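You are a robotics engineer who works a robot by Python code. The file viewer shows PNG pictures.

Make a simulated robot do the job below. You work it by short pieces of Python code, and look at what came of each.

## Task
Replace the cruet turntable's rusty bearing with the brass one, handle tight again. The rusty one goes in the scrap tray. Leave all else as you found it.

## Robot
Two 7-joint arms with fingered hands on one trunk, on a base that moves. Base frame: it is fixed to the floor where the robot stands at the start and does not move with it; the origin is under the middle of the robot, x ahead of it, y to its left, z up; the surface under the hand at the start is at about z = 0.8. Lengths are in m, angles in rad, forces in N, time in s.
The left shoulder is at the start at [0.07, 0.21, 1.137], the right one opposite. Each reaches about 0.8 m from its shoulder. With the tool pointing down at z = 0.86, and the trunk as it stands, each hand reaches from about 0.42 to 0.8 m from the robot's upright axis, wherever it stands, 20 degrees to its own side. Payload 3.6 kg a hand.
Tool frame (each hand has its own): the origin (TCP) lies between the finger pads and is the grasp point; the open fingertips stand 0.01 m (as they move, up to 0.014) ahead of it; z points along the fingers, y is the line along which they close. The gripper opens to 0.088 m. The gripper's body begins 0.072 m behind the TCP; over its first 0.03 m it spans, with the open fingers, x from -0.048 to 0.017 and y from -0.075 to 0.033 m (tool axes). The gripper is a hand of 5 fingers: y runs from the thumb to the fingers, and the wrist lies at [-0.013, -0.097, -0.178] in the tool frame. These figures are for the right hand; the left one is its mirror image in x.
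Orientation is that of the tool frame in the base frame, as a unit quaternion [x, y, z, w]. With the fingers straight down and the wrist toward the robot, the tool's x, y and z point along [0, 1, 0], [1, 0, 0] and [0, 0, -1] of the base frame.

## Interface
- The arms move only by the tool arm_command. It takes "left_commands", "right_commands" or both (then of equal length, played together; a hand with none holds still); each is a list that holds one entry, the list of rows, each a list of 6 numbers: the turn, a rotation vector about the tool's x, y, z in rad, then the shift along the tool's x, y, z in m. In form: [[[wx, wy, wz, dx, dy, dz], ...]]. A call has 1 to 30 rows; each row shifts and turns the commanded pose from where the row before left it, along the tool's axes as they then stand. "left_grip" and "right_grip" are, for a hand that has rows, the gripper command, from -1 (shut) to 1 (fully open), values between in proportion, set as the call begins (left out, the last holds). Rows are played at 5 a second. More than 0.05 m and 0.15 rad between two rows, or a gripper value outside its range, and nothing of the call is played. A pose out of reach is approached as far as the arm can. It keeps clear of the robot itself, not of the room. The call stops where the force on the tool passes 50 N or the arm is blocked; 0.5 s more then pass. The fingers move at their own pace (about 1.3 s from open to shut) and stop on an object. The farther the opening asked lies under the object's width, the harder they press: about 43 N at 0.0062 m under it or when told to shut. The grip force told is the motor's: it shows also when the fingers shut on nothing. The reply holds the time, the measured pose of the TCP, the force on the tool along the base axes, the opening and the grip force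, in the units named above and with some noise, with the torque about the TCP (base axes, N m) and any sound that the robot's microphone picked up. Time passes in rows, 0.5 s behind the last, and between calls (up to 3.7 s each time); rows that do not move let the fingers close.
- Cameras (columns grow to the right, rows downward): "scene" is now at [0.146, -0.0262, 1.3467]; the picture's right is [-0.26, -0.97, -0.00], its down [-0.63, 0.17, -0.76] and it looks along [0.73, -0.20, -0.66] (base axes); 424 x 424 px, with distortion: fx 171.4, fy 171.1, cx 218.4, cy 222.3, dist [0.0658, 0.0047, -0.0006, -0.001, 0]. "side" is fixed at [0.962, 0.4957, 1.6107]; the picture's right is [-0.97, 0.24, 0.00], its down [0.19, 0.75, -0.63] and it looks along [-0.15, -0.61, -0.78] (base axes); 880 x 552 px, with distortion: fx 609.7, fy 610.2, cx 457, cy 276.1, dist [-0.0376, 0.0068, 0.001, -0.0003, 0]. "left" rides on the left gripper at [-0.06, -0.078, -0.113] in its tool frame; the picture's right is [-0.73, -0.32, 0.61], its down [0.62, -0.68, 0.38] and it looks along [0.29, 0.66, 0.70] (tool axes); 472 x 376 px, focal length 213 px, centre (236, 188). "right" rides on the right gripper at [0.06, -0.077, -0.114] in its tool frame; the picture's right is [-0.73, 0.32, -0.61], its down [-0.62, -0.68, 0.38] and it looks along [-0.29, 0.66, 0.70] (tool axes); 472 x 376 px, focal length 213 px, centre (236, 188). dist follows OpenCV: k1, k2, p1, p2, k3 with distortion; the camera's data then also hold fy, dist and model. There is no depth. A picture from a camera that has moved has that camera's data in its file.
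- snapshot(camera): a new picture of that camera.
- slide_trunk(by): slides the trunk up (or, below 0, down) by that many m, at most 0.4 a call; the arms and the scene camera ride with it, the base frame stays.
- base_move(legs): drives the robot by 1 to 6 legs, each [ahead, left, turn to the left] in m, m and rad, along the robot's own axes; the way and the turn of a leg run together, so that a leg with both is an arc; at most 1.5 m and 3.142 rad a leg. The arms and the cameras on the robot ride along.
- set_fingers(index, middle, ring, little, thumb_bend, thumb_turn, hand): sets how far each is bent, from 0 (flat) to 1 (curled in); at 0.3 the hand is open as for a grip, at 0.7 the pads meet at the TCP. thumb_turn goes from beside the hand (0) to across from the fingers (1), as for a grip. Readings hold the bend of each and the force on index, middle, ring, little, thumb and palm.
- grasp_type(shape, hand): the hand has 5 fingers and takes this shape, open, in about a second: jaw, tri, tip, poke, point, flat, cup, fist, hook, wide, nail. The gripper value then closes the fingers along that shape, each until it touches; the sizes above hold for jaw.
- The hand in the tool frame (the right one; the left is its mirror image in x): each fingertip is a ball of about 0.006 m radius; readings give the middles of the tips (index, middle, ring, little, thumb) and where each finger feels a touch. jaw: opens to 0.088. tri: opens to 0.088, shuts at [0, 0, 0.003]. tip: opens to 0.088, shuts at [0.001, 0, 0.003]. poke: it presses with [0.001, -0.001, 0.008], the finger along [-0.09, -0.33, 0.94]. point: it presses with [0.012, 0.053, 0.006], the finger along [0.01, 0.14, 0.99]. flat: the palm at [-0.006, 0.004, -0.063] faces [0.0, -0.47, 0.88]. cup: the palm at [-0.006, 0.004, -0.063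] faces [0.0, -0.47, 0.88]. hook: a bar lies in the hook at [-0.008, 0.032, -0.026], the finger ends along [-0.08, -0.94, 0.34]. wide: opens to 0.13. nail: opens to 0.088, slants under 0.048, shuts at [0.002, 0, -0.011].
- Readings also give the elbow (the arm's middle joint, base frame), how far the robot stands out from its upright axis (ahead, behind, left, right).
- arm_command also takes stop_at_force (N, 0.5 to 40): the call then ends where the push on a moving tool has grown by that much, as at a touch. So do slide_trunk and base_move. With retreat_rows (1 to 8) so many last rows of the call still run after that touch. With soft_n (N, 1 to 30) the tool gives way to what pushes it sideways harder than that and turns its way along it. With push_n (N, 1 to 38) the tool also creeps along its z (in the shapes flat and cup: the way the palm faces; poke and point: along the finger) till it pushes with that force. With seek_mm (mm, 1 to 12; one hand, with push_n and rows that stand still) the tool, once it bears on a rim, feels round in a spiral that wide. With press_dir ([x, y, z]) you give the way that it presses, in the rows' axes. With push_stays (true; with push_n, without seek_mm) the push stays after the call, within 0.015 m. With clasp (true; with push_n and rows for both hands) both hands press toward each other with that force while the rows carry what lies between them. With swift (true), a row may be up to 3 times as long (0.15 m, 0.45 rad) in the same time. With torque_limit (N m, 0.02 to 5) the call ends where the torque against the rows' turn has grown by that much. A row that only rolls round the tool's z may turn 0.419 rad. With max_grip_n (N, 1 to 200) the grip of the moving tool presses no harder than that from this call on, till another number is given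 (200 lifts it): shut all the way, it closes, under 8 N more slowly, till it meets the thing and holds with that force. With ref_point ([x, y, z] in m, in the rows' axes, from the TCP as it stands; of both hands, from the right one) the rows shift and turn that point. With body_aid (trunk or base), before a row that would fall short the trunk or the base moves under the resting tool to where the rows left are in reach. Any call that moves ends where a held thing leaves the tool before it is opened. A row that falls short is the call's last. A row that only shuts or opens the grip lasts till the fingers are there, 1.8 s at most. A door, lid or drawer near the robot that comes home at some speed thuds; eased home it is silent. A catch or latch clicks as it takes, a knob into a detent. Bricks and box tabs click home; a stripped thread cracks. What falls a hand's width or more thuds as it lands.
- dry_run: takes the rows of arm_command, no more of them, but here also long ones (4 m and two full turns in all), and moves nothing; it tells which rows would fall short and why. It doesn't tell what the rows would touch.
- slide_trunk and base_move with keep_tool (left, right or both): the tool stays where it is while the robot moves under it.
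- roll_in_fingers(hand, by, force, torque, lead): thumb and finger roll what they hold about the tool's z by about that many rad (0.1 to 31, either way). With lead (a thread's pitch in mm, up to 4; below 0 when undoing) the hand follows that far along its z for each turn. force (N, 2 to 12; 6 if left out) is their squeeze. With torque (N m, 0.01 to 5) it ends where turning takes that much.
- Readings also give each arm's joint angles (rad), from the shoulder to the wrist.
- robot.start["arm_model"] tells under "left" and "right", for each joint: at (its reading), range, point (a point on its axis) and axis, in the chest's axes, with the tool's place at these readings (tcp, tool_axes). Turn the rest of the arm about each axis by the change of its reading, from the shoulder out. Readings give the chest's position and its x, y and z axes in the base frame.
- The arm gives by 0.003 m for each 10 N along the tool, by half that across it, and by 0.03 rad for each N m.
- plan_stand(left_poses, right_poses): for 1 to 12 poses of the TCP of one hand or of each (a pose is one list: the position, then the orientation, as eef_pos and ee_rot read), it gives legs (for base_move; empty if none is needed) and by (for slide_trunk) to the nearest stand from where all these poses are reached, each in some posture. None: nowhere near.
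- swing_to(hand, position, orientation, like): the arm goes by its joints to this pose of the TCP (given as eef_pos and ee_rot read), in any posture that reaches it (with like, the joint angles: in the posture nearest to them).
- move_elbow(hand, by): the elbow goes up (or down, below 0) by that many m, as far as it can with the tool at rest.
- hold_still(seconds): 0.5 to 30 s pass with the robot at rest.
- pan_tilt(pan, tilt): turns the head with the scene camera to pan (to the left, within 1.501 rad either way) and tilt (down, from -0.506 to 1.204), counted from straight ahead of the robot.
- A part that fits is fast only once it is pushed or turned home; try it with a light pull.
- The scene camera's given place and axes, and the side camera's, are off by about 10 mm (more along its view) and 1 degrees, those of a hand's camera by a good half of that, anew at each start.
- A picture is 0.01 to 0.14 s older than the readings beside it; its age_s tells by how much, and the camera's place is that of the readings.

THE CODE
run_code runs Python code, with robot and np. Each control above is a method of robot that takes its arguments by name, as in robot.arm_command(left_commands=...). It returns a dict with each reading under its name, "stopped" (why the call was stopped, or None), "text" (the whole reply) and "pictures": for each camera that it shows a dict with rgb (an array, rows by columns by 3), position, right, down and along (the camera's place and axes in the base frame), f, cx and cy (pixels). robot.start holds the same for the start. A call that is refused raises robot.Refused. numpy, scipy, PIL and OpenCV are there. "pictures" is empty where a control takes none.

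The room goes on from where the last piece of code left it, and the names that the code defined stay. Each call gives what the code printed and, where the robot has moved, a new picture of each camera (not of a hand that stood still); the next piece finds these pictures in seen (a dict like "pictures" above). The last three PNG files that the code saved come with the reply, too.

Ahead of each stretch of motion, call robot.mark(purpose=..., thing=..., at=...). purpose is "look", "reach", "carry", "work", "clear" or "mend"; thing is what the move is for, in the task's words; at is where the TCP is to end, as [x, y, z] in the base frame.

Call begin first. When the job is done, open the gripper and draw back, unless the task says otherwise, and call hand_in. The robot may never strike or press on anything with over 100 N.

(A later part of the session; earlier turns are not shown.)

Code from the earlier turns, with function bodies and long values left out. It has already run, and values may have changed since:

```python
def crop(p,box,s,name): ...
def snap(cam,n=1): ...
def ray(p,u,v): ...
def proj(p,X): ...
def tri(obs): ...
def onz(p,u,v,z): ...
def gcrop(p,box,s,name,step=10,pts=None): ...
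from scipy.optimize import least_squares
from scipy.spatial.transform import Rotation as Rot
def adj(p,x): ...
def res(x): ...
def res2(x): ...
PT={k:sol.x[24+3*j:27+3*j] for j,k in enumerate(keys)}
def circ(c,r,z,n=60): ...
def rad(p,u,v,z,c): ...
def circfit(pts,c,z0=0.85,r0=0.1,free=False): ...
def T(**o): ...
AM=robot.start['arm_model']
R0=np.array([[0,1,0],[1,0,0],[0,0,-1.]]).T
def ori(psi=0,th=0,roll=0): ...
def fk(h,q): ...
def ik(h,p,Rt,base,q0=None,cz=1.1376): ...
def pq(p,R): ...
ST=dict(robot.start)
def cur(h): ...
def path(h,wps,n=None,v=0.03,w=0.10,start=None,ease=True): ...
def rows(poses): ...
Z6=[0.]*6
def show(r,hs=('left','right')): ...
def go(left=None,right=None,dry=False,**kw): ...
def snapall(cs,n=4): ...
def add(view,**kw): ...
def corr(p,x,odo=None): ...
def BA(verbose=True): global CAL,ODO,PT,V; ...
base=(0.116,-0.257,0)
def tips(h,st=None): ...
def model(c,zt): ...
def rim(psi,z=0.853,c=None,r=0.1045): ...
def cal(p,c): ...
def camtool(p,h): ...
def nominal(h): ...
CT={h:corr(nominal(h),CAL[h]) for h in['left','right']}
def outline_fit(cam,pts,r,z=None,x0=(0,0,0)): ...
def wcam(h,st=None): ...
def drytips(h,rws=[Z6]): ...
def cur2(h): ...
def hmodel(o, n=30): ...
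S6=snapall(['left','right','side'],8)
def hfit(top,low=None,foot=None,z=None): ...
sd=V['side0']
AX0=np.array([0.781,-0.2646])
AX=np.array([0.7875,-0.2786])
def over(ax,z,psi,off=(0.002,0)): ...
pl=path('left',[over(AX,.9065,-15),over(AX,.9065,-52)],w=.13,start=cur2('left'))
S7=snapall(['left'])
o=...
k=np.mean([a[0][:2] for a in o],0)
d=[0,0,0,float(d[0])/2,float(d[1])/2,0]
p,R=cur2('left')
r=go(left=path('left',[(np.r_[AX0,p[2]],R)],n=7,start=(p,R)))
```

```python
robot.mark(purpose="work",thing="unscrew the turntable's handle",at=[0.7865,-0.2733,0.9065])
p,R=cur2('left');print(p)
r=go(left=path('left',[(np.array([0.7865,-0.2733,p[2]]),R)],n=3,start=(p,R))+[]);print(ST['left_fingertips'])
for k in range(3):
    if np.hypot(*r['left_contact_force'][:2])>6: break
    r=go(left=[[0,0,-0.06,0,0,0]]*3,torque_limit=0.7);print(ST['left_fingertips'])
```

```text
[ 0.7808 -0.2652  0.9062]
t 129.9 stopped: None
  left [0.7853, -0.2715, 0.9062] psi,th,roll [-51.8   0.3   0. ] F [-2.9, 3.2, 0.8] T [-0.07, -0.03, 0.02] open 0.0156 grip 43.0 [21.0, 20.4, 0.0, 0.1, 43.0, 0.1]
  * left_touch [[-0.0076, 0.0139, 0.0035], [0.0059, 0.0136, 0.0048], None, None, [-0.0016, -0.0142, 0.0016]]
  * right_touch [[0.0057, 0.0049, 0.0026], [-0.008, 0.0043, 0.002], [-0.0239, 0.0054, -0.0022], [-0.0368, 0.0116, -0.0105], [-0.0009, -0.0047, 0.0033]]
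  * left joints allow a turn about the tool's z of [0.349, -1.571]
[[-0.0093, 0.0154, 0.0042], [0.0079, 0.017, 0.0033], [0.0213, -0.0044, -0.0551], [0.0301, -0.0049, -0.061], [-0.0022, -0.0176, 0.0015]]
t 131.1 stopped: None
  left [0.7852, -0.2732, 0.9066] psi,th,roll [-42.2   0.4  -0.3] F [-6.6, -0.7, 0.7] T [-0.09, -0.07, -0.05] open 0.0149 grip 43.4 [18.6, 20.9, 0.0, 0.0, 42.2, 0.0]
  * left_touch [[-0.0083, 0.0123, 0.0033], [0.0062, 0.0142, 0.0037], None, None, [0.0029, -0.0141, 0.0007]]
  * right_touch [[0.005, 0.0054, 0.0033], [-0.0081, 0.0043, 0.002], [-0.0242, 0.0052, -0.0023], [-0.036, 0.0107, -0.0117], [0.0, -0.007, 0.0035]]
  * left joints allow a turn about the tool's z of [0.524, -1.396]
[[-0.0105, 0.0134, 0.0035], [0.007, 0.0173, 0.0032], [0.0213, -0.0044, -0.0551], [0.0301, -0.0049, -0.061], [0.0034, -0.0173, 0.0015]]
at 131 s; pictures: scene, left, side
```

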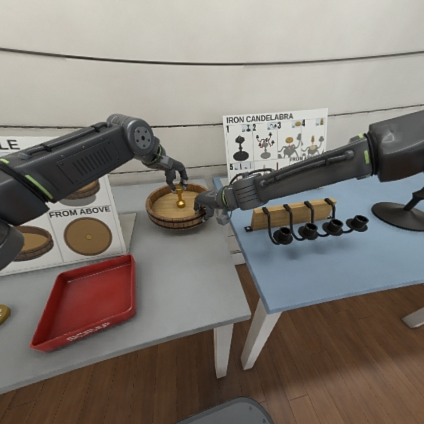

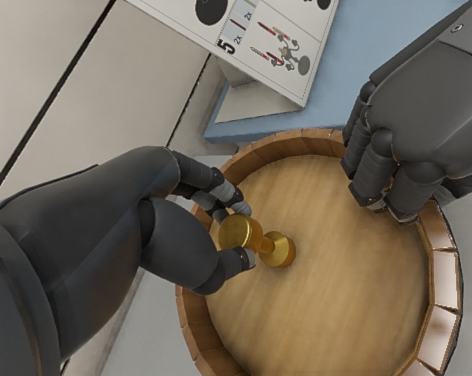

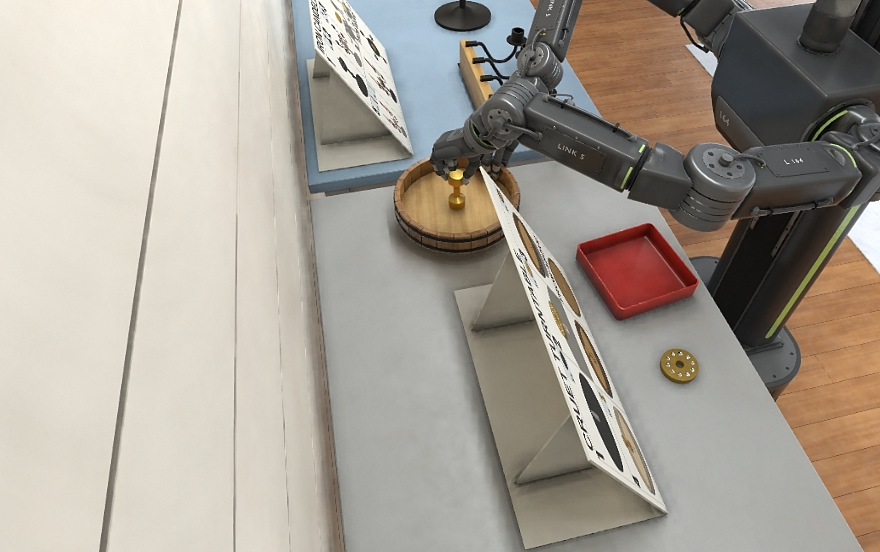

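```python
def toolF(h='left'):
    return cur(h)[1].T@np.array(ST[h+'_contact_force'])
def wind(dth,c=0.0004,ref=0.008,n=2,**kw):
    F=toolF();d=np.clip(F[:2]*c,-.003,.003)
    d=d+np.array([dth*ref,0])   # turn about a point nearer the stiff fingers
    r=robot.arm_command(left_commands=[[[0,0,dth/n,float(d[0])/n,float(d[1])/n,0]]*n],**kw)
    ST.update({k:v for k,v in r.items() if k!='pictures'})
    R=cur('left')[1]@R0.T;ft=np.array(r['left_fingertips'])*1000
    print('psi %.1f'%np.degrees(np.arctan2(R[1,0],R[0,0])),r['left_eef_pos'],'Ftool',np.round(toolF(),1),'Tz',r['left_torque'][2],'tips',ft[0,:2],ft[1,:2],ft[4,:2],r['left_finger forces'],r['stopped'],r.get('sound'))
    return r
for k in range(4):
    r=wind(-0.1)
    if np.hypot(*toolF()[:2])>10 or abs(r['left_fingertips'][4][0])>0.014: break
```

```text
psi -36.4 [0.7838, -0.2737, 0.9057] Ftool [-0.3  1.  -0.1] Tz -0.13 tips [-10.9  13.5] [ 7.7 17.1] [  5.3 -16.3] [18.6, 22.1, 0.0, 0.0, 40.4, 0.0] None None
psi -30.9 [0.7838, -0.2758, 0.9072] Ftool [ 2.   2.2 -1.6] Tz -0.28 tips [-7.8 12.8] [ 8.  17.9] [  7.2 -16.5] [22.5, 22.6, 0.1, 0.0, 41.6, 0.0] None None
psi -25.0 [0.7847, -0.2752, 0.9069] Ftool [ 3.7 -0.2  0.4] Tz -0.24 tips [-7.8 12.8] [ 9.4 17. ] [  5.9 -17.5] [22.0, 19.7, 0.0, 0.0, 39.6, 0.1] None None
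psi -18.7 [0.7892, -0.2759, 0.904] Ftool [ 2.9 13.8  3.3] Tz -0.09 tips [-4.5 -0.6] [8.8 3.4] [-15.2  22.8] [3.2, 10.4, 0.0, 0.0, 0.1, 0.0] None None
at 135 s; pictures: scene, left, side
```

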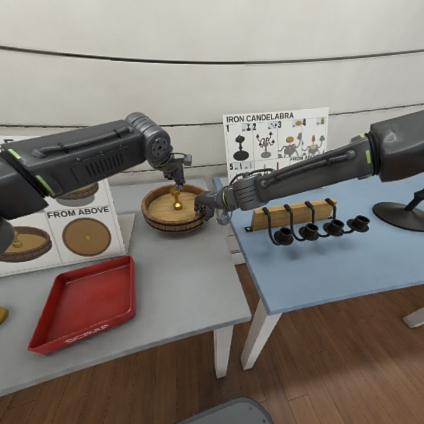

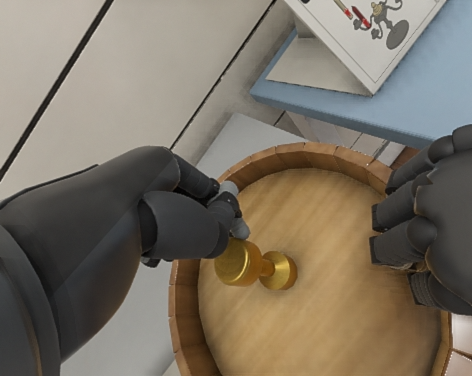

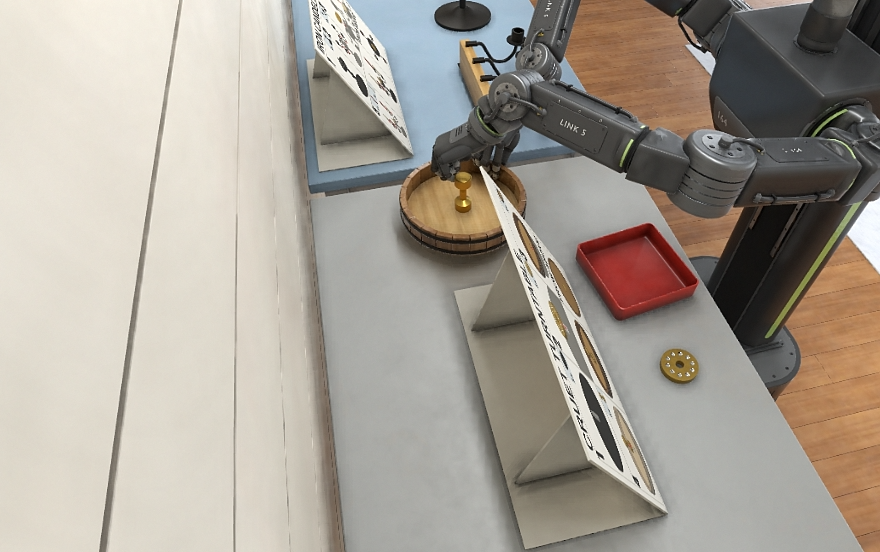

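```python
print(r['text'])
S8=snapall(['left','right','side'],6)
gcrop(S8['left'],(180,160,320,310),7,'a.png',pts=proj(CT['left'],ST['left_fingertips']))
gcrop(S8['right'],(180,40,350,220),6,'b.png')
gcrop(S8['side'],(390,130,540,265),6,'c.png')
```

```text
time_s: 135.2
left_eef_pos: [0.7892, -0.2759, 0.904]
left_ee_rot: [0.813, 0.583, 0.002, 0.003]
left_contact_force: [14.0, -1.7, -3.2]
left_torque: [0.01, -0.01, -0.09]
left_opening: 0.0117
left_finger_force: 42.5
left_shape: tri
left_bend: [0.74, 0.73, 1.0, 1.0, 0.84, 0.95]
left_finger forces: [3.2, 10.4, 0.0, 0.0, 0.1, 0.0]
left_fingertips: [[-0.0045, -0.0006, -0.0025], [0.0088, 0.0034, -0.0016], [0.0213, -0.0044, -0.0551], [0.0301, -0.0049, -0.061], [-0.0152, 0.0228, -0.0214]]
left_touch: [[-0.0024, -0.0033, -0.0021], [0.0081, 0.0001, 0.0003], -, -, -]
left_joint angles: [1.785, 0.171, -1.656, 1.066, 1.396, -1.084, 0.651]
left_elbow: [0.4898, -0.0235, 1.062]
right_eef_pos: [0.6975, -0.3292, 0.8494]
right_ee_rot: [0.427, 0.89, 0.143, 0.068]
right_contact_force: [-1.2, 2.1, 0.2]
right_torque: [-0.09, 0.19, 0.24]
right_opening: 0.0037
right_finger_force: 12.3
right_shape: jaw
right_bend: [0.7, 0.69, 0.68, 0.63, 0.67, 1.0]
right_finger forces: [5.5, 0.9, 2.8, 5.6, 13.6, 0.0]
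right_fingertips: [[0.0048, 0.0049, 0.0043], [-0.0088, 0.0067, 0.0034], [-0.0232, 0.0094, 0.0], [-0.0344, 0.0147, -0.0095], [-0.0005, -0.012, 0.0035]]
right_touch: [[0.0047, 0.0025, 0.0036], [-0.0092, 0.003, 0.0017], [-0.0237, 0.0054, -0.0011], [-0.0363, 0.0126, -0.0119], [-0.0012, -0.0095, 0.004]]
right_joint angles: [-0.976, 2.527, 0.756, 1.888, 0.737, -0.26, 1.367]
right_elbow: [0.4134, -0.6272, 1.1275]
left joints allow a turn about the tool's z of: [0.873, -1.047]
trunk travel left (down, up): [-0.534, 0.406]
robot x, y, heading: [0.1137, -0.2562, -0.001]
stands out: [0.716, 0.267, 0.302, 0.448]
chest position: [0.1246, -0.2577, 0.9993]
chest axes: [[1.0, -0.0007, -0.0068], [0.0007, 1.0, 0.0011], [0.0068, -0.0011, 1.0]]
head pan, tilt: [-0.262, 0.712]
at 136 s; pictures: a.png, b.png, c.png
```

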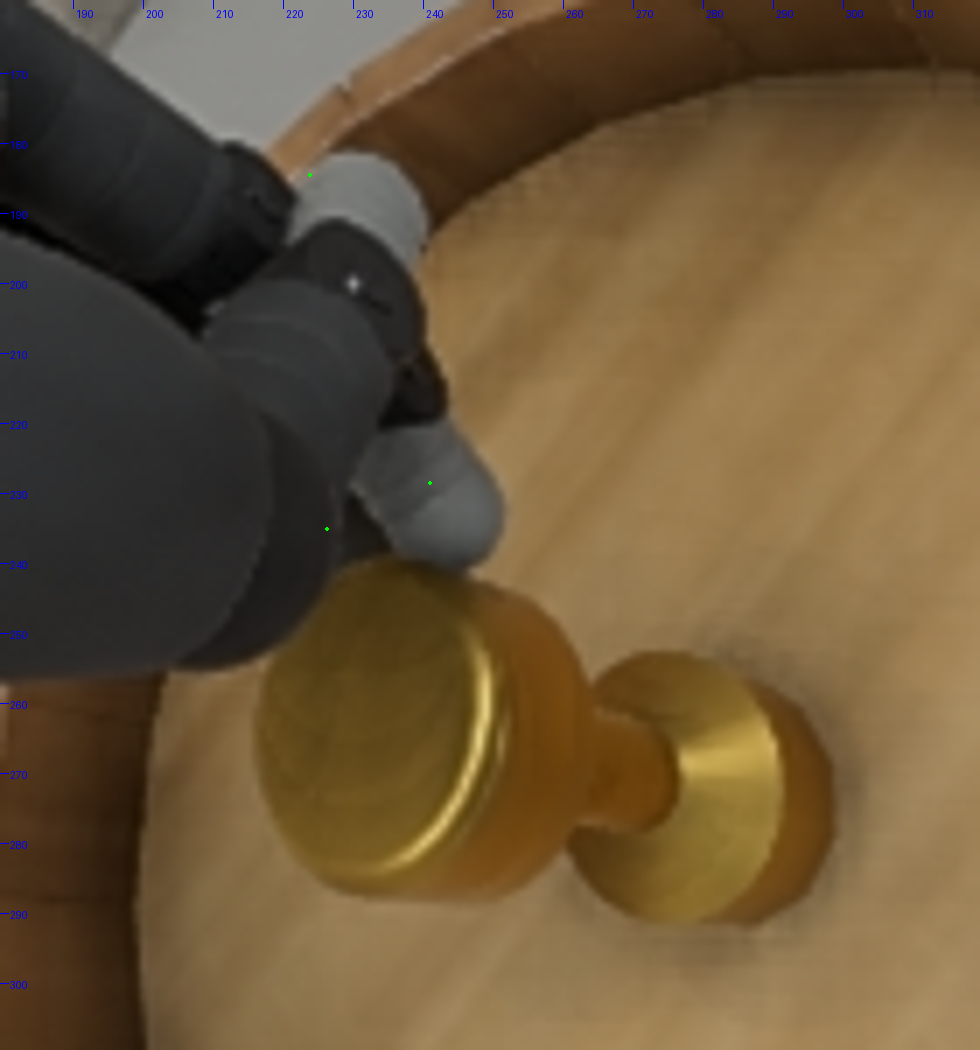

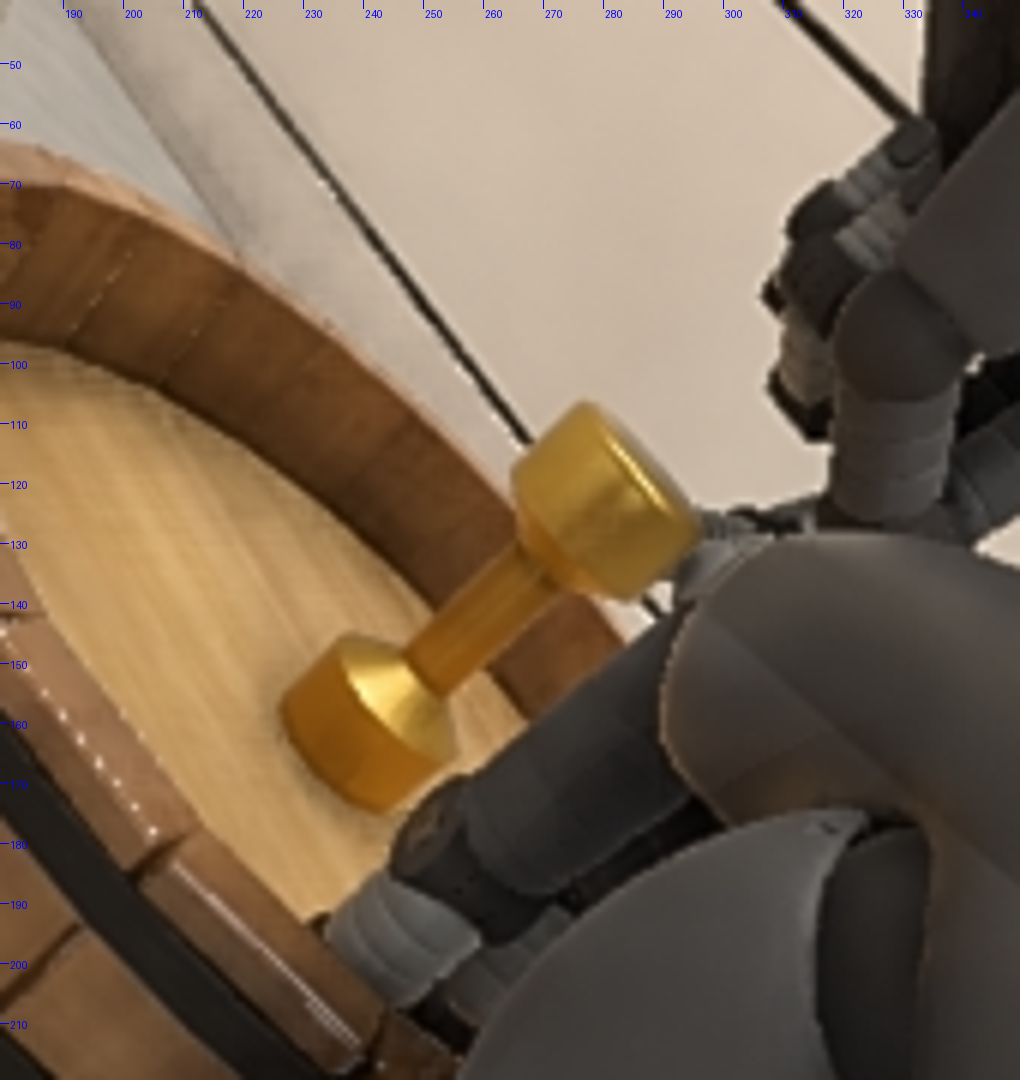

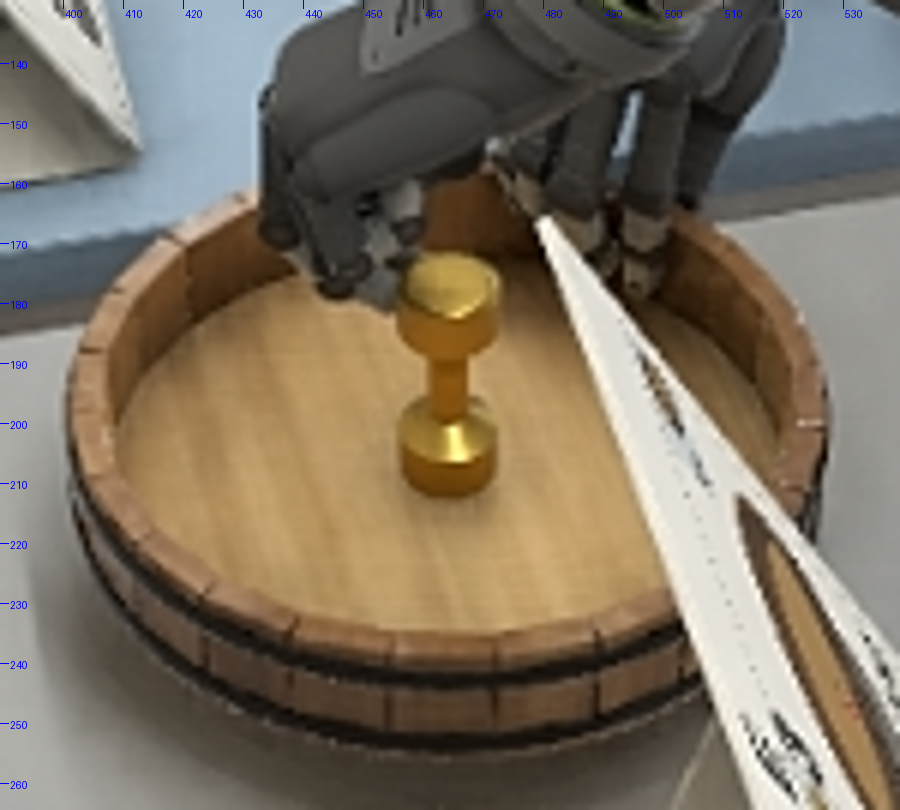

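```python
o=hfit([(236,239),(223,245),(215.6,262),(219,278),(229,286.5),(252,262),(246.5,279)],[(264,266),(260,279),(248,288.3),(259,248.5)],[(275,252.5),(291.3,270),(276,291.3),(261,277),(287,284)],z=-.006)
k=np.mean([a[0][:2] for a in o],0);R=cur('left')[1];print('knob',S8['left']['position'],np.array(ST['left_eef_pos'])+R@np.r_[k,0])
L8=cal(S8['left'],'left');R8=cal(S8['right'],'right')
print(tri([(L8,233,262.5),(R8,287.5,115.3),(sd,464,176.5)]),onz(sd,464,176.5,.912),onz(sd,459.6,176.4,.912))
AX=np.array([0.7735,-0.2635])
def side(alpha,phi=68,z=0.902,ax=None,depth=0.002):
    ax=AX if ax is None else ax
    R=ori(alpha+90,0,-phi);return (np.r_[ax,z]+R[:,2]*depth,R)
def card_d(p):
    # distance to the cruet card (a tilted rectangle)
    A=PT['cBR'];U=PT['cBL']-A;W=PT['cTR']-A
    a=np.clip((p-A)@U/(U@U),0,1);b=np.clip((p-A)@W/(W@W),0,1);return np.linalg.norm(p-(A+a*U+b*W))
qL=np.array(ST['left_joint angles'])
for al in [-85,-75,-65,-50,-35,-20,-10]:
    p,R=side(al);q,e,mg,pts=ik('left',p,R,base,q0=qL,cz=.997)
    seg=[pts[3]+(pts[5]-pts[3])*t for t in np.linspace(0,1,8)]+[pts[5]+(p-pts[5])*t for t in np.linspace(0,1,6)]
    print(al,np.round(q,2),round(e,4),round(mg,2),'elbow',np.round(pts[3],3),'wrist',np.round(pts[5],3),'card',round(min(card_d(s) for s in seg),3))
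```

```text
(array([ 0.0081, -0.0186,  0.    ]), array([-0.67, -0.27,  0.06, -0.5 , -0.43, -0.38, -0.14]))
(array([ 0.0089, -0.0181,  0.01  ]), array([ 0.03,  0.01, -0.03, -0.03]))
(array([ 0.0076, -0.0189,  0.05  ]), array([-0.41, -0.32,  0.33, -0.85, -0.66]))
knob [ 0.6938 -0.3064  1.0191] [ 0.7743 -0.2622  0.9039]
(array([ 0.7729, -0.2606,  0.9132]), [0.0021, 0.0017, 0.0017]) [ 0.7743 -0.2614  0.912 ] [ 0.7814 -0.2636  0.912 ]
-85 [ 1.11  0.5  -0.99  1.48  1.13 -0.58  1.33] 0.0 0.83 elbow [0.446 0.08  0.887] wrist [ 0.662 -0.105  0.956] card 0.044
-75 [ 1.    0.45 -0.87  1.6   0.69 -0.73  1.67] 0.0 0.68 elbow [0.439 0.067 0.859] wrist [ 0.636 -0.127  0.956] card 0.069
-65 [ 0.93  0.37 -0.81  1.68  0.38 -0.9   1.87] 0.0 0.51 elbow [0.435 0.046 0.838] wrist [ 0.615 -0.152  0.956] card 0.095
-50 [ 0.8   0.15 -0.67  1.72 -0.03 -1.15  1.94] 0.0 0.26 elbow [ 0.422 -0.017  0.8  ] wrist [ 0.591 -0.197  0.956] card 0.126
-35 [ 1.43  0.34 -1.52  1.67  0.18 -1.41  2.84] 0.0 0.0 elbow [0.483 0.029 0.956] wrist [ 0.581 -0.247  0.956] card 0.151
-20 [ 0.67 -0.33 -0.48  1.54 -0.85 -1.34  2.03] 0.0 0.07 elbow [ 0.386 -0.158  0.79 ] wrist [ 0.583 -0.297  0.956] card 0.166
-10 [ 0.71 -0.4  -0.47  1.4  -1.03 -1.41  2.17] 0.0032 0.0 elbow [ 0.388 -0.178  0.804] wrist [ 0.592 -0.326  0.953] card 0.17
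at 136 s; pictures: none, as the robot has not moved
```

```python
AX=np.array([0.7740,-0.2622])
def ike(h,p,Rt,q0,ez,cz=.997):
    o=np.array([0.1205,-0.257,cz]);pc=np.array(p)-o
    rg=np.array(AM[h]['range']);mid=rg.mean(1);hw=(rg[:,1]-rg[:,0])/2
    def f(q):
        a,b,pts=fk(h,q);return np.r_[(a-pc)*300,Rot.from_matrix(b@Rt.T).as_rotvec()*100,(pts[3][2]+cz-ez)*100]
    s=least_squares(f,np.clip(q0,rg[:,0]-.2,rg[:,1]+.2));a,b,pts=fk(h,s.x)
    return s.x,np.linalg.norm(a-pc),np.min(hw-abs(s.x-mid)),pts+o
for phi in [50,60,68]:
    for al in [-80,-70,-55,-40,-30]:
        s=''
        for ez in [.93,.98,1.03,1.08]:
            p,R=side(al,phi);q,e,mg,pts=ike('left',p,R,np.array([1.5,.4,-1.5,1.5,.6,-1,2.]),ez)
            s+=' | ez%.2f m%5.2f q5-7 %s'%(ez,mg,np.round(q[4:],2))
        print(phi,al,s)
```

```text
50 -80  | ez0.93 m 0.53 q5-7 [ 0.94 -0.88  1.5 ] | ez0.98 m 0.70 q5-7 [ 1.03 -0.72  1.65] | ez1.03 m 0.82 q5-7 [ 1.1  -0.55  1.81] | ez1.08 m 0.51 q5-7 [ 1.12 -0.37  2.01]
50 -70  | ez0.93 m 0.41 q5-7 [ 0.71 -1.    1.79] | ez0.98 m 0.54 q5-7 [ 0.79 -0.87  1.97] | ez1.03 m 0.68 q5-7 [ 0.84 -0.73  2.15] | ez1.08 m 0.54 q5-7 [ 0.86 -0.58  2.36]
50 -55  | ez0.93 m 0.17 q5-7 [ 0.48 -1.25  2.1 ] | ez0.98 m 0.27 q5-7 [ 0.59 -1.15  2.28] | ez1.03 m 0.38 q5-7 [ 0.68 -1.04  2.45] | ez1.08 m 0.38 q5-7 [ 0.76 -0.91  2.63]
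50 -40  | ez0.93 m-0.09 q5-7 [ 0.34 -1.51  2.3 ] | ez0.98 m-0.01 q5-7 [ 0.5  -1.43  2.48] | ez1.03 m 0.09 q5-7 [ 0.65 -1.32  2.64] | ez1.08 m 0.21 q5-7 [ 0.78 -1.19  2.8 ]
50 -30  | ez0.93 m-0.25 q5-7 [ 0.26 -1.66  2.39] | ez0.98 m-0.18 q5-7 [ 0.47 -1.59  2.58] | ez1.03 m-0.08 q5-7 [ 0.66 -1.49  2.74] | ez1.08 m 0.06 q5-7 [ 0.84 -1.35  2.89]
60 -80  | ez0.93 m 0.76 q5-7 [ 0.94 -0.65  1.64] | ez0.98 m 0.92 q5-7 [ 0.96 -0.49  1.85] | ez1.03 m 0.72 q5-7 [ 0.88 -0.34  2.14] | ez1.08 m 0.26 q5-7 [ 0.5  -0.2   2.74]
60 -70  | ez0.93 m 0.62 q5-7 [ 0.63 -0.79  2.01] | ez0.98 m 0.73 q5-7 [ 0.63 -0.68  2.24] | ez1.03 m 0.50 q5-7 [ 0.59 -0.57  2.5 ] | ez1.08 m 0.15 q5-7 [ 0.46 -0.47  2.85]
60 -55  | ez0.93 m 0.32 q5-7 [ 0.37 -1.09  2.33] | ez0.98 m 0.40 q5-7 [ 0.43 -1.02  2.53] | ez1.03 m 0.27 q5-7 [ 0.48 -0.93  2.74] | ez1.08 m 0.04 q5-7 [ 0.5  -0.84  2.96]
60 -40  | ez0.93 m 0.02 q5-7 [ 0.24 -1.4   2.52] | ez0.98 m 0.08 q5-7 [ 0.37 -1.34  2.7 ] | ez1.03 m 0.12 q5-7 [ 0.48 -1.26  2.88] | ez1.08 m-0.06 q5-7 [ 0.59 -1.16  3.06]
60 -30  | ez0.93 m-0.16 q5-7 [ 0.18 -1.58  2.6 ] | ez0.98 m-0.11 q5-7 [ 0.36 -1.53  2.79] | ez1.03 m-0.03 q5-7 [ 0.52 -1.45  2.96] | ez1.08 m-0.13 q5-7 [ 0.67 -1.33  3.13]
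68 -80  | ez0.93 m 0.95 q5-7 [ 0.88 -0.46  1.8 ] | ez0.98 m 0.85 q5-7 [ 0.75 -0.32  2.15] | ez1.03 m 0.22 q5-7 [ 0.33 -0.22  2.78] | ez1.08 m-0.78 q5-7 [-0.44 -0.23  3.78]
68 -70  | ez0.93 m 0.76 q5-7 [ 0.49 -0.64  2.24] | ez0.98 m 0.46 q5-7 [ 0.41 -0.56  2.54] | ez1.03 m 0.10 q5-7 [ 0.26 -0.49  2.91] | ez1.08 m-0.35 q5-7 [ 0.04 -0.46  3.35]
68 -55  | ez0.93 m 0.43 q5-7 [ 0.24 -0.98  2.55] | ez0.98 m 0.23 q5-7 [ 0.26 -0.94  2.77] | ez1.03 m-0.00 q5-7 [ 0.27 -0.89  3.  ] | ez1.08 m-0.26 q5-7 [ 0.27 -0.83  3.26]
68 -40  | ez0.93 m 0.09 q5-7 [ 0.13 -1.32  2.7 ] | ez0.98 m 0.11 q5-7 [ 0.24 -1.29  2.9 ] | ez1.03 m-0.09 q5-7 [ 0.34 -1.24  3.09] | ez1.08 m-0.29 q5-7 [ 0.43 -1.16  3.29]
68 -30  | ez0.93 m-0.11 q5-7 [ 0.09 -1.52  2.77] | ez0.98 m-0.08 q5-7 [ 0.25 -1.49  2.96] | ez1.03 m-0.14 q5-7 [ 0.4  -1.43  3.14] | ez1.08 m-0.33 q5-7 [ 0.55 -1.34  3.33]
at 136 s; pictures: none, as the robot has not moved
```

```python
robot.mark(purpose="mend",thing="the handle, which slipped from the top grip: grip it from the side",at=[*AX,0.902])
p,R=cur2('left');print(p);pR,RRc=cur2('right');print(pR)
pl=path('left',[(p+R@np.array([0,.012,-.005]),R),(p+R@np.array([0,.014,-.036]),R)],n=6,start=(p,R))
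RW=rim(38,.905,r=.135)
pr=path('right',[(RW,ori(38,20))],n=8,start=(pR,RRc))
go(right=pr,dry=True)
go(left=pl,right=[Z6]*6,right_grip=0.0)
show(robot.grasp_type(shape='tip',hand='left'),['left'])
sp,sR=side(-70,60,depth=0)
pl=path('left',[(sp+[0,0,.045]-sR[:,2]*.01,Rot.from_rotvec(0.8*Rot.from_matrix(sR@R.T).as_rotvec()).as_matrix()@R),(sp+[0,0,.012]-sR[:,2]*.025,sR)],n=16,start=cur2('left'))
pr=path('right',[(pR+[-.003,-.003,.04],RRc),(RW,ori(38,20))],n=10,start=cur2('right'))
r=go(left=pl,right=pr,dry=True)
if 'short' not in r['text']:
    r=go(left=pl,right=pr,left_grip=0.5);print(ST['left_joint angles'],ST['left_elbow'])
```

```text
[ 0.7827 -0.2749  0.9043]
[ 0.6968 -0.3288  0.8515]
every row is in reach
right fingertips at the last pose, as now bent (base frame): [[0.669, -0.338, 0.902], [0.678, -0.348, 0.905], [0.688, -0.358, 0.907], [0.698, -0.366, 0.919], [0.66, -0.354, 0.897]]
t 136.6 stopped: stopped in row 1 (left hand): the held thing left the tool; the commanded pose is now the measured one
  left [0.7898, -0.2764, 0.9057] psi,th,roll [-18.7   0.2  -0.3] F [13.5, -3.4, 0.1] T [-0.02, 0.0, -0.12] open 0.0011 grip 42.9 [0.1, 13.6, 0.0, 0.0, 0.0, 0.0]
  right [0.6962, -0.3282, 0.8492] psi,th,roll [39.1 18.   0.2] F [0.3, 0.4, 0.3] T [-0.03, -0.03, 0.02] open 0.0079 grip 0.2 [0.2, 0.1, 0.1, 0.6, 0.1, 0.0]
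  * left_touch [None, [0.0077, -0.0049, 0.0003], None, None, None]
  * right_touch [None, None, None, [-0.0362, 0.0174, -0.0129], None]
  * left joints allow a turn about the tool's z of [0.873, -1.047]
  * right joints allow a turn about the tool's z of [0.698, 0.0]
  * stopped in row 1 (left hand) the held thing left the tool; the commanded pose is now the measured one
t 137.7 stopped: None
  left [0.7853, -0.2748, 0.9084] psi,th,roll [-18.7   0.3  -0. ] F [-0.2, -0.7, -0.1] T [-0.02, -0.03, 0.02] open 0.08 grip 0.0 [0.0, 0.1, 0.0, 0.0, 0.0, 0.0]
every row is in reach
left fingertips at the last pose, as now bent (base frame): [[0.812, -0.229, 0.924], [0.75, -0.209, 0.939], [0.743, -0.195, 0.931], [0.74, -0.186, 0.926], [0.72, -0.26, 0.925]]
right fingertips at the last pose, as now bent (base frame): [[0.686, -0.324, 0.911], [0.693, -0.336, 0.912], [0.702, -0.347, 0.915], [0.709, -0.358, 0.925], [0.646, -0.361, 0.893]]
t 141.5 stopped: None
  left [0.7671, -0.2418, 0.9269] psi,th,roll [ 19.8   0.  -60.1] F [-0.7, -0.4, 0.2] T [0.01, -0.02, 0.0] open 0.0668 grip 0.1 [0.1, 0.0, 0.0, 0.1, 0.0, 0.0]
  right [0.6664, -0.3452, 0.905] psi,th,roll [38.  19.7 -0.2] F [-0.8, 0.4, -1.0] T [0.01, -0.04, -0.01] open 0.0419 grip 0.0 [0.0, 0.0, 0.1, 0.0, 0.0, 0.1]
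  * left joints allow a turn about the tool's z of [2.269, -1.92]
  * right joints allow a turn about the tool's z of [1.222, -0.175]
[1.487, 0.641, -1.436, 1.707, 0.716, -0.733, 2.126] [0.4475, 0.113, 0.9775]
at 141 s; pictures: scene, right, left, side
```

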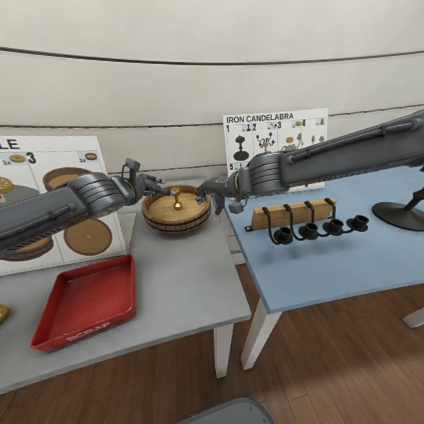

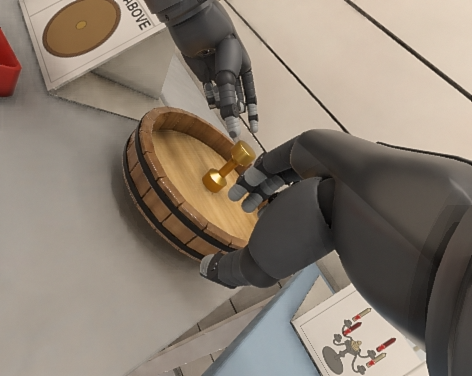

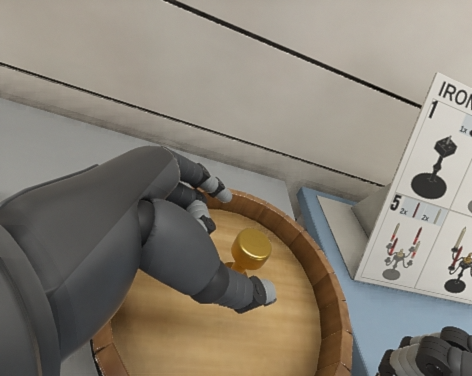

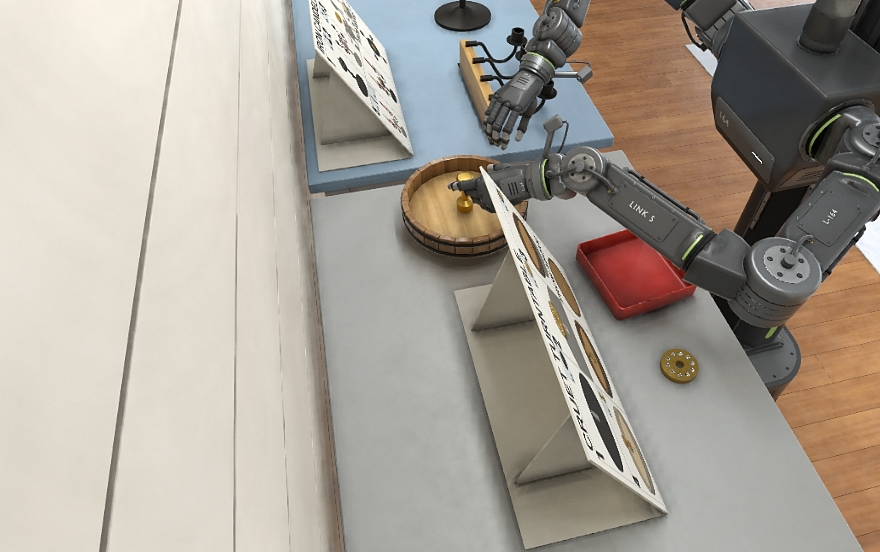

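```python
S9=snapall(['left','right','side'],5)
def wcam2(h):
    p,R=cur2(h);q=dict(CT[h]);q['position']=p+R@CT[h]['position']
    for a in['right','down','along']: q[a]=R@CT[h][a]
    return q
def hm(ax,zt=.912,n=30): return np.concatenate([circ(ax,.0125,zt,n),circ(ax,.0148,zt-.003,n),circ(ax,.0148,zt-.0165,n),circ(ax,.0145,zt-.057,n),circ(ax,.0145,zt-.0695,n)])
WL=wcam2('left');WR=wcam2('right')
gcrop(S9['left'],(190,170,310,310),8,'a.png',pts=np.r_[proj(WL,hm(AX)),proj(CT['left'],ST['left_fingertips'])])
gcrop(S9['right'],(180,100,290,210),9,'b.png',pts=np.r_[proj(WR,hm(AX)),proj(WR,drytips('left'))])
gcrop(S9['side'],(390,110,640,265),4.5,'c.png',pts=proj(sd,hm(AX,n=10)))
```

```text
at 141 s; pictures: scene, side, a.png, b.png, c.png
```

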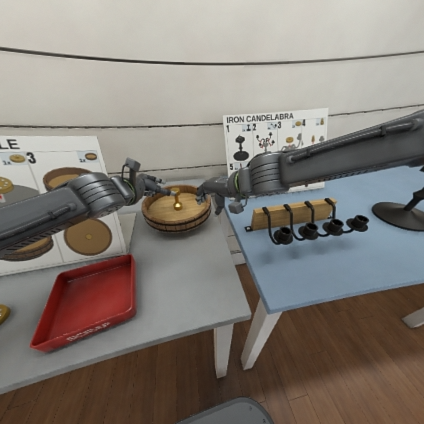

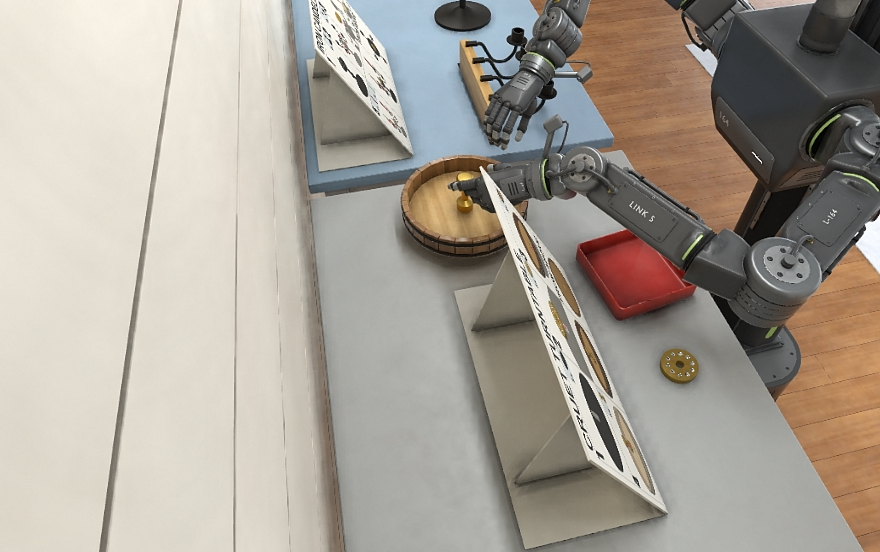

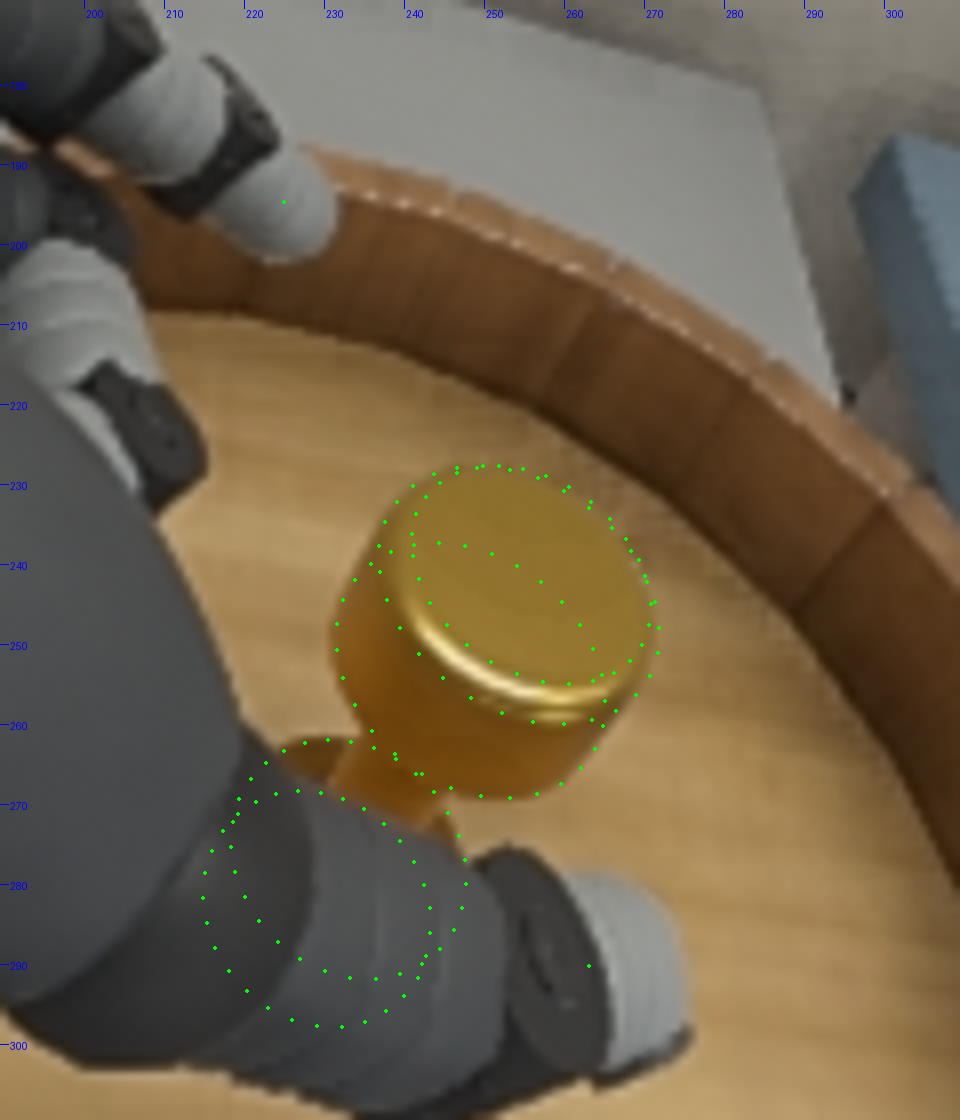

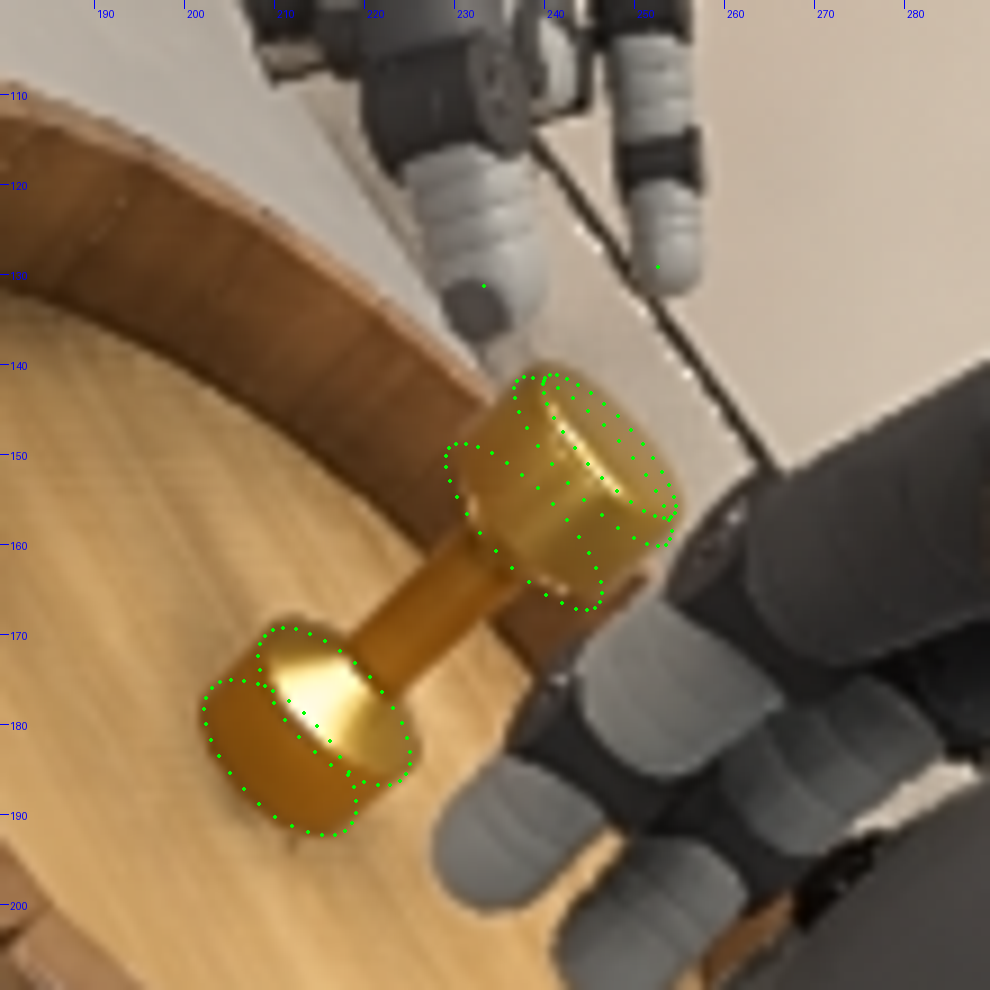

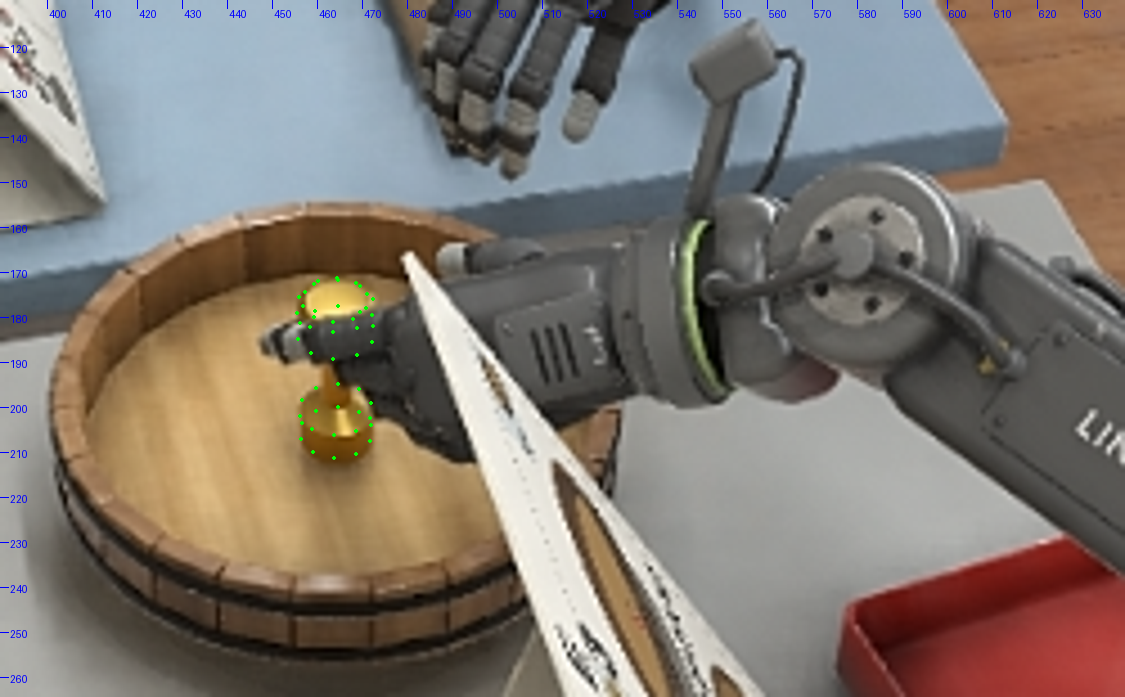

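```python
AX=np.array([0.7737,-0.2620])
def quiet(**kw):
    r=robot.arm_command(**kw);ST.update({k:v for k,v in r.items() if k!='pictures'})
    R=cur('left')[1]@R0.T;ft=np.array(r['left_fingertips'])*1000
    print('t%.0f psi %.1f'%(r['time_s'],np.degrees(np.arctan2(R[1,0],R[0,0]))),r['left_eef_pos'],'F',r['left_contact_force'],'T',r['left_torque'],'idx',ft[0],'th',ft[4],[r['left_finger forces'][i] for i in(0,1,4)],'open',r['left_opening'],r['stopped'] or '',[ (k,r[k]) for k in r if 'sound' in k or 'hear' in k])
    return r
def yawrows(R,ang,n,k=np.zeros(3),dz=0):
    """rows that turn the tool about the vertical through tool point k"""
    up=R.T@np.array([0,0,1.]);w=up*ang/n;Q=Rot.from_rotvec(w).as_matrix();d=k-Q@k+up*dz/n
    return [[float(x) for x in np.r_[w,d]]]*n
sp,sR=side(-70,60,z=.9035,depth=0)
r=quiet(left_commands=[rows(path('left',[(sp,sR)],n=5,start=cur2('left')))],left_grip=0.05)
if not r['stopped'] and np.linalg.norm(r['left_contact_force'])<3:
    robot.mark(purpose="work",thing="unscrew the turntable's handle",at=[float(x) for x in sp])
    r=quiet(left_commands=[[Z6]],left_grip=-1,max_grip_n=35);print(r['left_touch'])
    for k in range(3):
        if r['stopped'] or np.linalg.norm(r['left_contact_force'])>9: break
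        r=quiet(left_commands=[yawrows(sR,0.09,2)]);print(r.get('left_touch'))
```

```text
t143 psi 19.8 [0.7735, -0.2612, 0.903] F [0.7, 0.2, 0.7] T [0.02, 0.0, -0.01] idx [ 0.4 27.7  3.8] th [  0.1 -30.4   1.9] [0.0, 0.0, 0.0] open 0.045  []
t145 psi 20.1 [0.7717, -0.265, 0.9028] F [-1.4, -4.8, 0.2] T [0.05, -0.03, 0.0] idx [ 0.6 19.4  2.4] th [ -0.5 -15.2   1.4] [26.5, 0.0, 28.7] open 0.0221  []
[[-0.0005, 0.0175, 0.002], None, None, None, [0.0, -0.0128, 0.0011]]
t146 psi 24.7 [0.7717, -0.2655, 0.9029] F [-1.0, -3.7, 0.3] T [0.02, 0.0, -0.12] idx [-0.6 19.9  2.6] th [ -0.5 -15.2   1.4] [27.3, 0.0, 28.1] open 0.0228  []
[[0.0, 0.017, 0.0017], None, None, None, [0.001, -0.0122, 0.0012]]
t147 psi 30.1 [0.7728, -0.2656, 0.902] F [0.0, -5.5, -0.2] T [0.01, -0.02, -0.01] idx [-0.6 19.9  2.6] th [ -0.5 -15.2   1.4] [26.2, 0.0, 28.2] open 0.0222  []
[[0.0001, 0.0178, 0.0014], None, None, None, [0.0007, -0.0119, 0.0009]]
t148 psi 35.1 [0.7732, -0.2658, 0.9019] F [1.0, -6.2, -0.1] T [0.03, 0.01, -0.06] idx [-0.5 19.   3.1] th [ -0.5 -15.2   1.4] [25.7, 0.0, 28.2] open 0.0222  []
[[-0.0002, 0.0169, 0.0027], None, None, None, [0.0013, -0.0118, 0.0013]]
at 148 s; pictures: scene, left, side
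```

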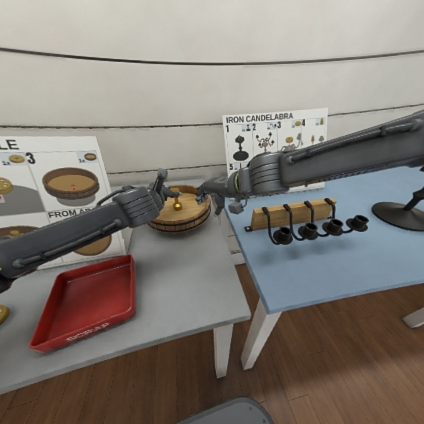

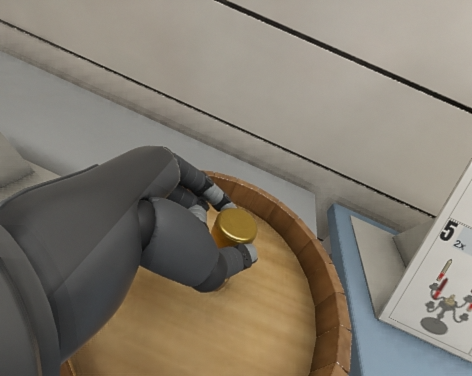

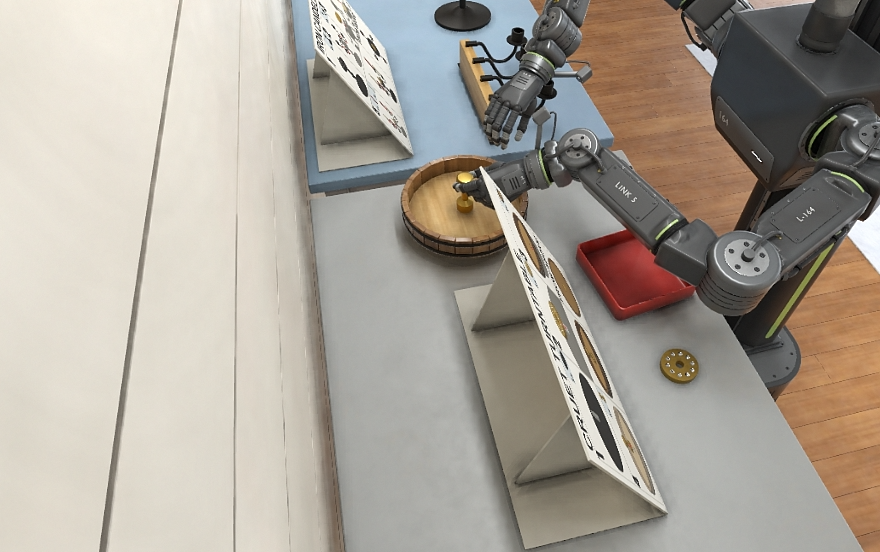

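```python
r=quiet(left_commands=[yawrows(sR,0.22,3)+[Z6]*3]);print(r.get('left_touch'),r.get('left_mean force'),r['left_joint angles'],r['left_elbow'])
rg=np.array(AM['left']['range'])
for phi,th in [(0,0),(15,0),(30,0),(0,10),(0,20),(20,10)]:
    s=''
    for psi in [-70,-55,-40,-20,0,15,30,45,60]:
        R=ori(psi,th,-phi);p=np.r_[AX,.905]
        best=max((ike('left',p,R,np.array([1.6,.3,-1.6,1.3,1,-1,1.]),ez) for ez in [.98,1.02,1.06,1.1]),key=lambda a:a[2]-100*a[1])
        q,e,mg,pts=best
        seg=[pts[3]+(pts[5]-pts[3])*t for t in np.linspace(0,1,8)]+[pts[5]+(p-pts[5])*t for t in np.linspace(0,1,6)]
        s+=' |%d m%.2f c%.3f'%(psi,mg,min(card_d(x) for x in seg))
    print(phi,th,s)
```

```text
t149 psi 47.8 [0.7745, -0.2644, 0.9031] F [2.8, -7.6, 0.4] T [0.02, -0.01, -0.03] idx [-0.5 19.   3.1] th [ -0.5 -15.2   1.4] [25.3, 0.0, 28.9] open 0.0222  []
[[0.0005, 0.017, 0.0021], None, None, None, [0.0005, -0.012, 0.0009]] [2.11, -7.47, -0.02] [1.386, 0.386, -1.391, 1.7, 0.298, -1.347, 2.566] [0.4783, 0.0416, 0.9518]
0 0  |-70 m0.29 c0.070 |-55 m0.41 c0.090 |-40 m0.55 c0.108 |-20 m0.49 c0.130 |0 m0.31 c0.149 |15 m0.17 c0.159 |30 m0.05 c0.164 |45 m0.03 c0.167 |60 m-0.37 c0.167
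15 0  |-70 m-0.20 c0.040 |-55 m0.22 c0.046 |-40 m0.45 c0.068 |-20 m0.53 c0.097 |0 m0.53 c0.124 |15 m0.37 c0.141 |30 m0.20 c0.153 |45 m0.05 c0.162 |60 m-0.05 c0.167
30 0  |-70 m-0.18 c0.017 |-55 m-0.02 c0.012 |-40 m0.27 c0.022 |-20 m0.68 c0.061 |0 m0.65 c0.096 |15 m0.58 c0.118 |30 m0.40 c0.139 |45 m0.19 c0.154 |60 m0.02 c0.163
0 10  |-70 m0.41 c0.050 |-55 m0.65 c0.076 |-40 m0.66 c0.100 |-20 m0.61 c0.128 |0 m0.35 c0.149 |15 m0.16 c0.160 |30 m0.02 c0.167 |45 m-0.02 c0.167 |60 m-0.34 c0.167
0 20  |-70 m0.58 c0.037 |-55 m0.76 c0.064 |-40 m0.75 c0.093 |-20 m0.58 c0.125 |0 m0.35 c0.150 |15 m0.13 c0.162 |30 m-0.02 c0.167 |45 m-0.05 c0.167 |60 m-0.32 c0.167
20 10  |-70 m-0.04 c0.008 |-55 m0.32 c0.019 |-40 m0.56 c0.051 |-20 m0.77 c0.085 |0 m0.57 c0.118 |15 m0.45 c0.139 |30 m0.22 c0.154 |45 m0.03 c0.163 |60 m-0.09 c0.167
at 149 s; pictures: scene, left, side
```

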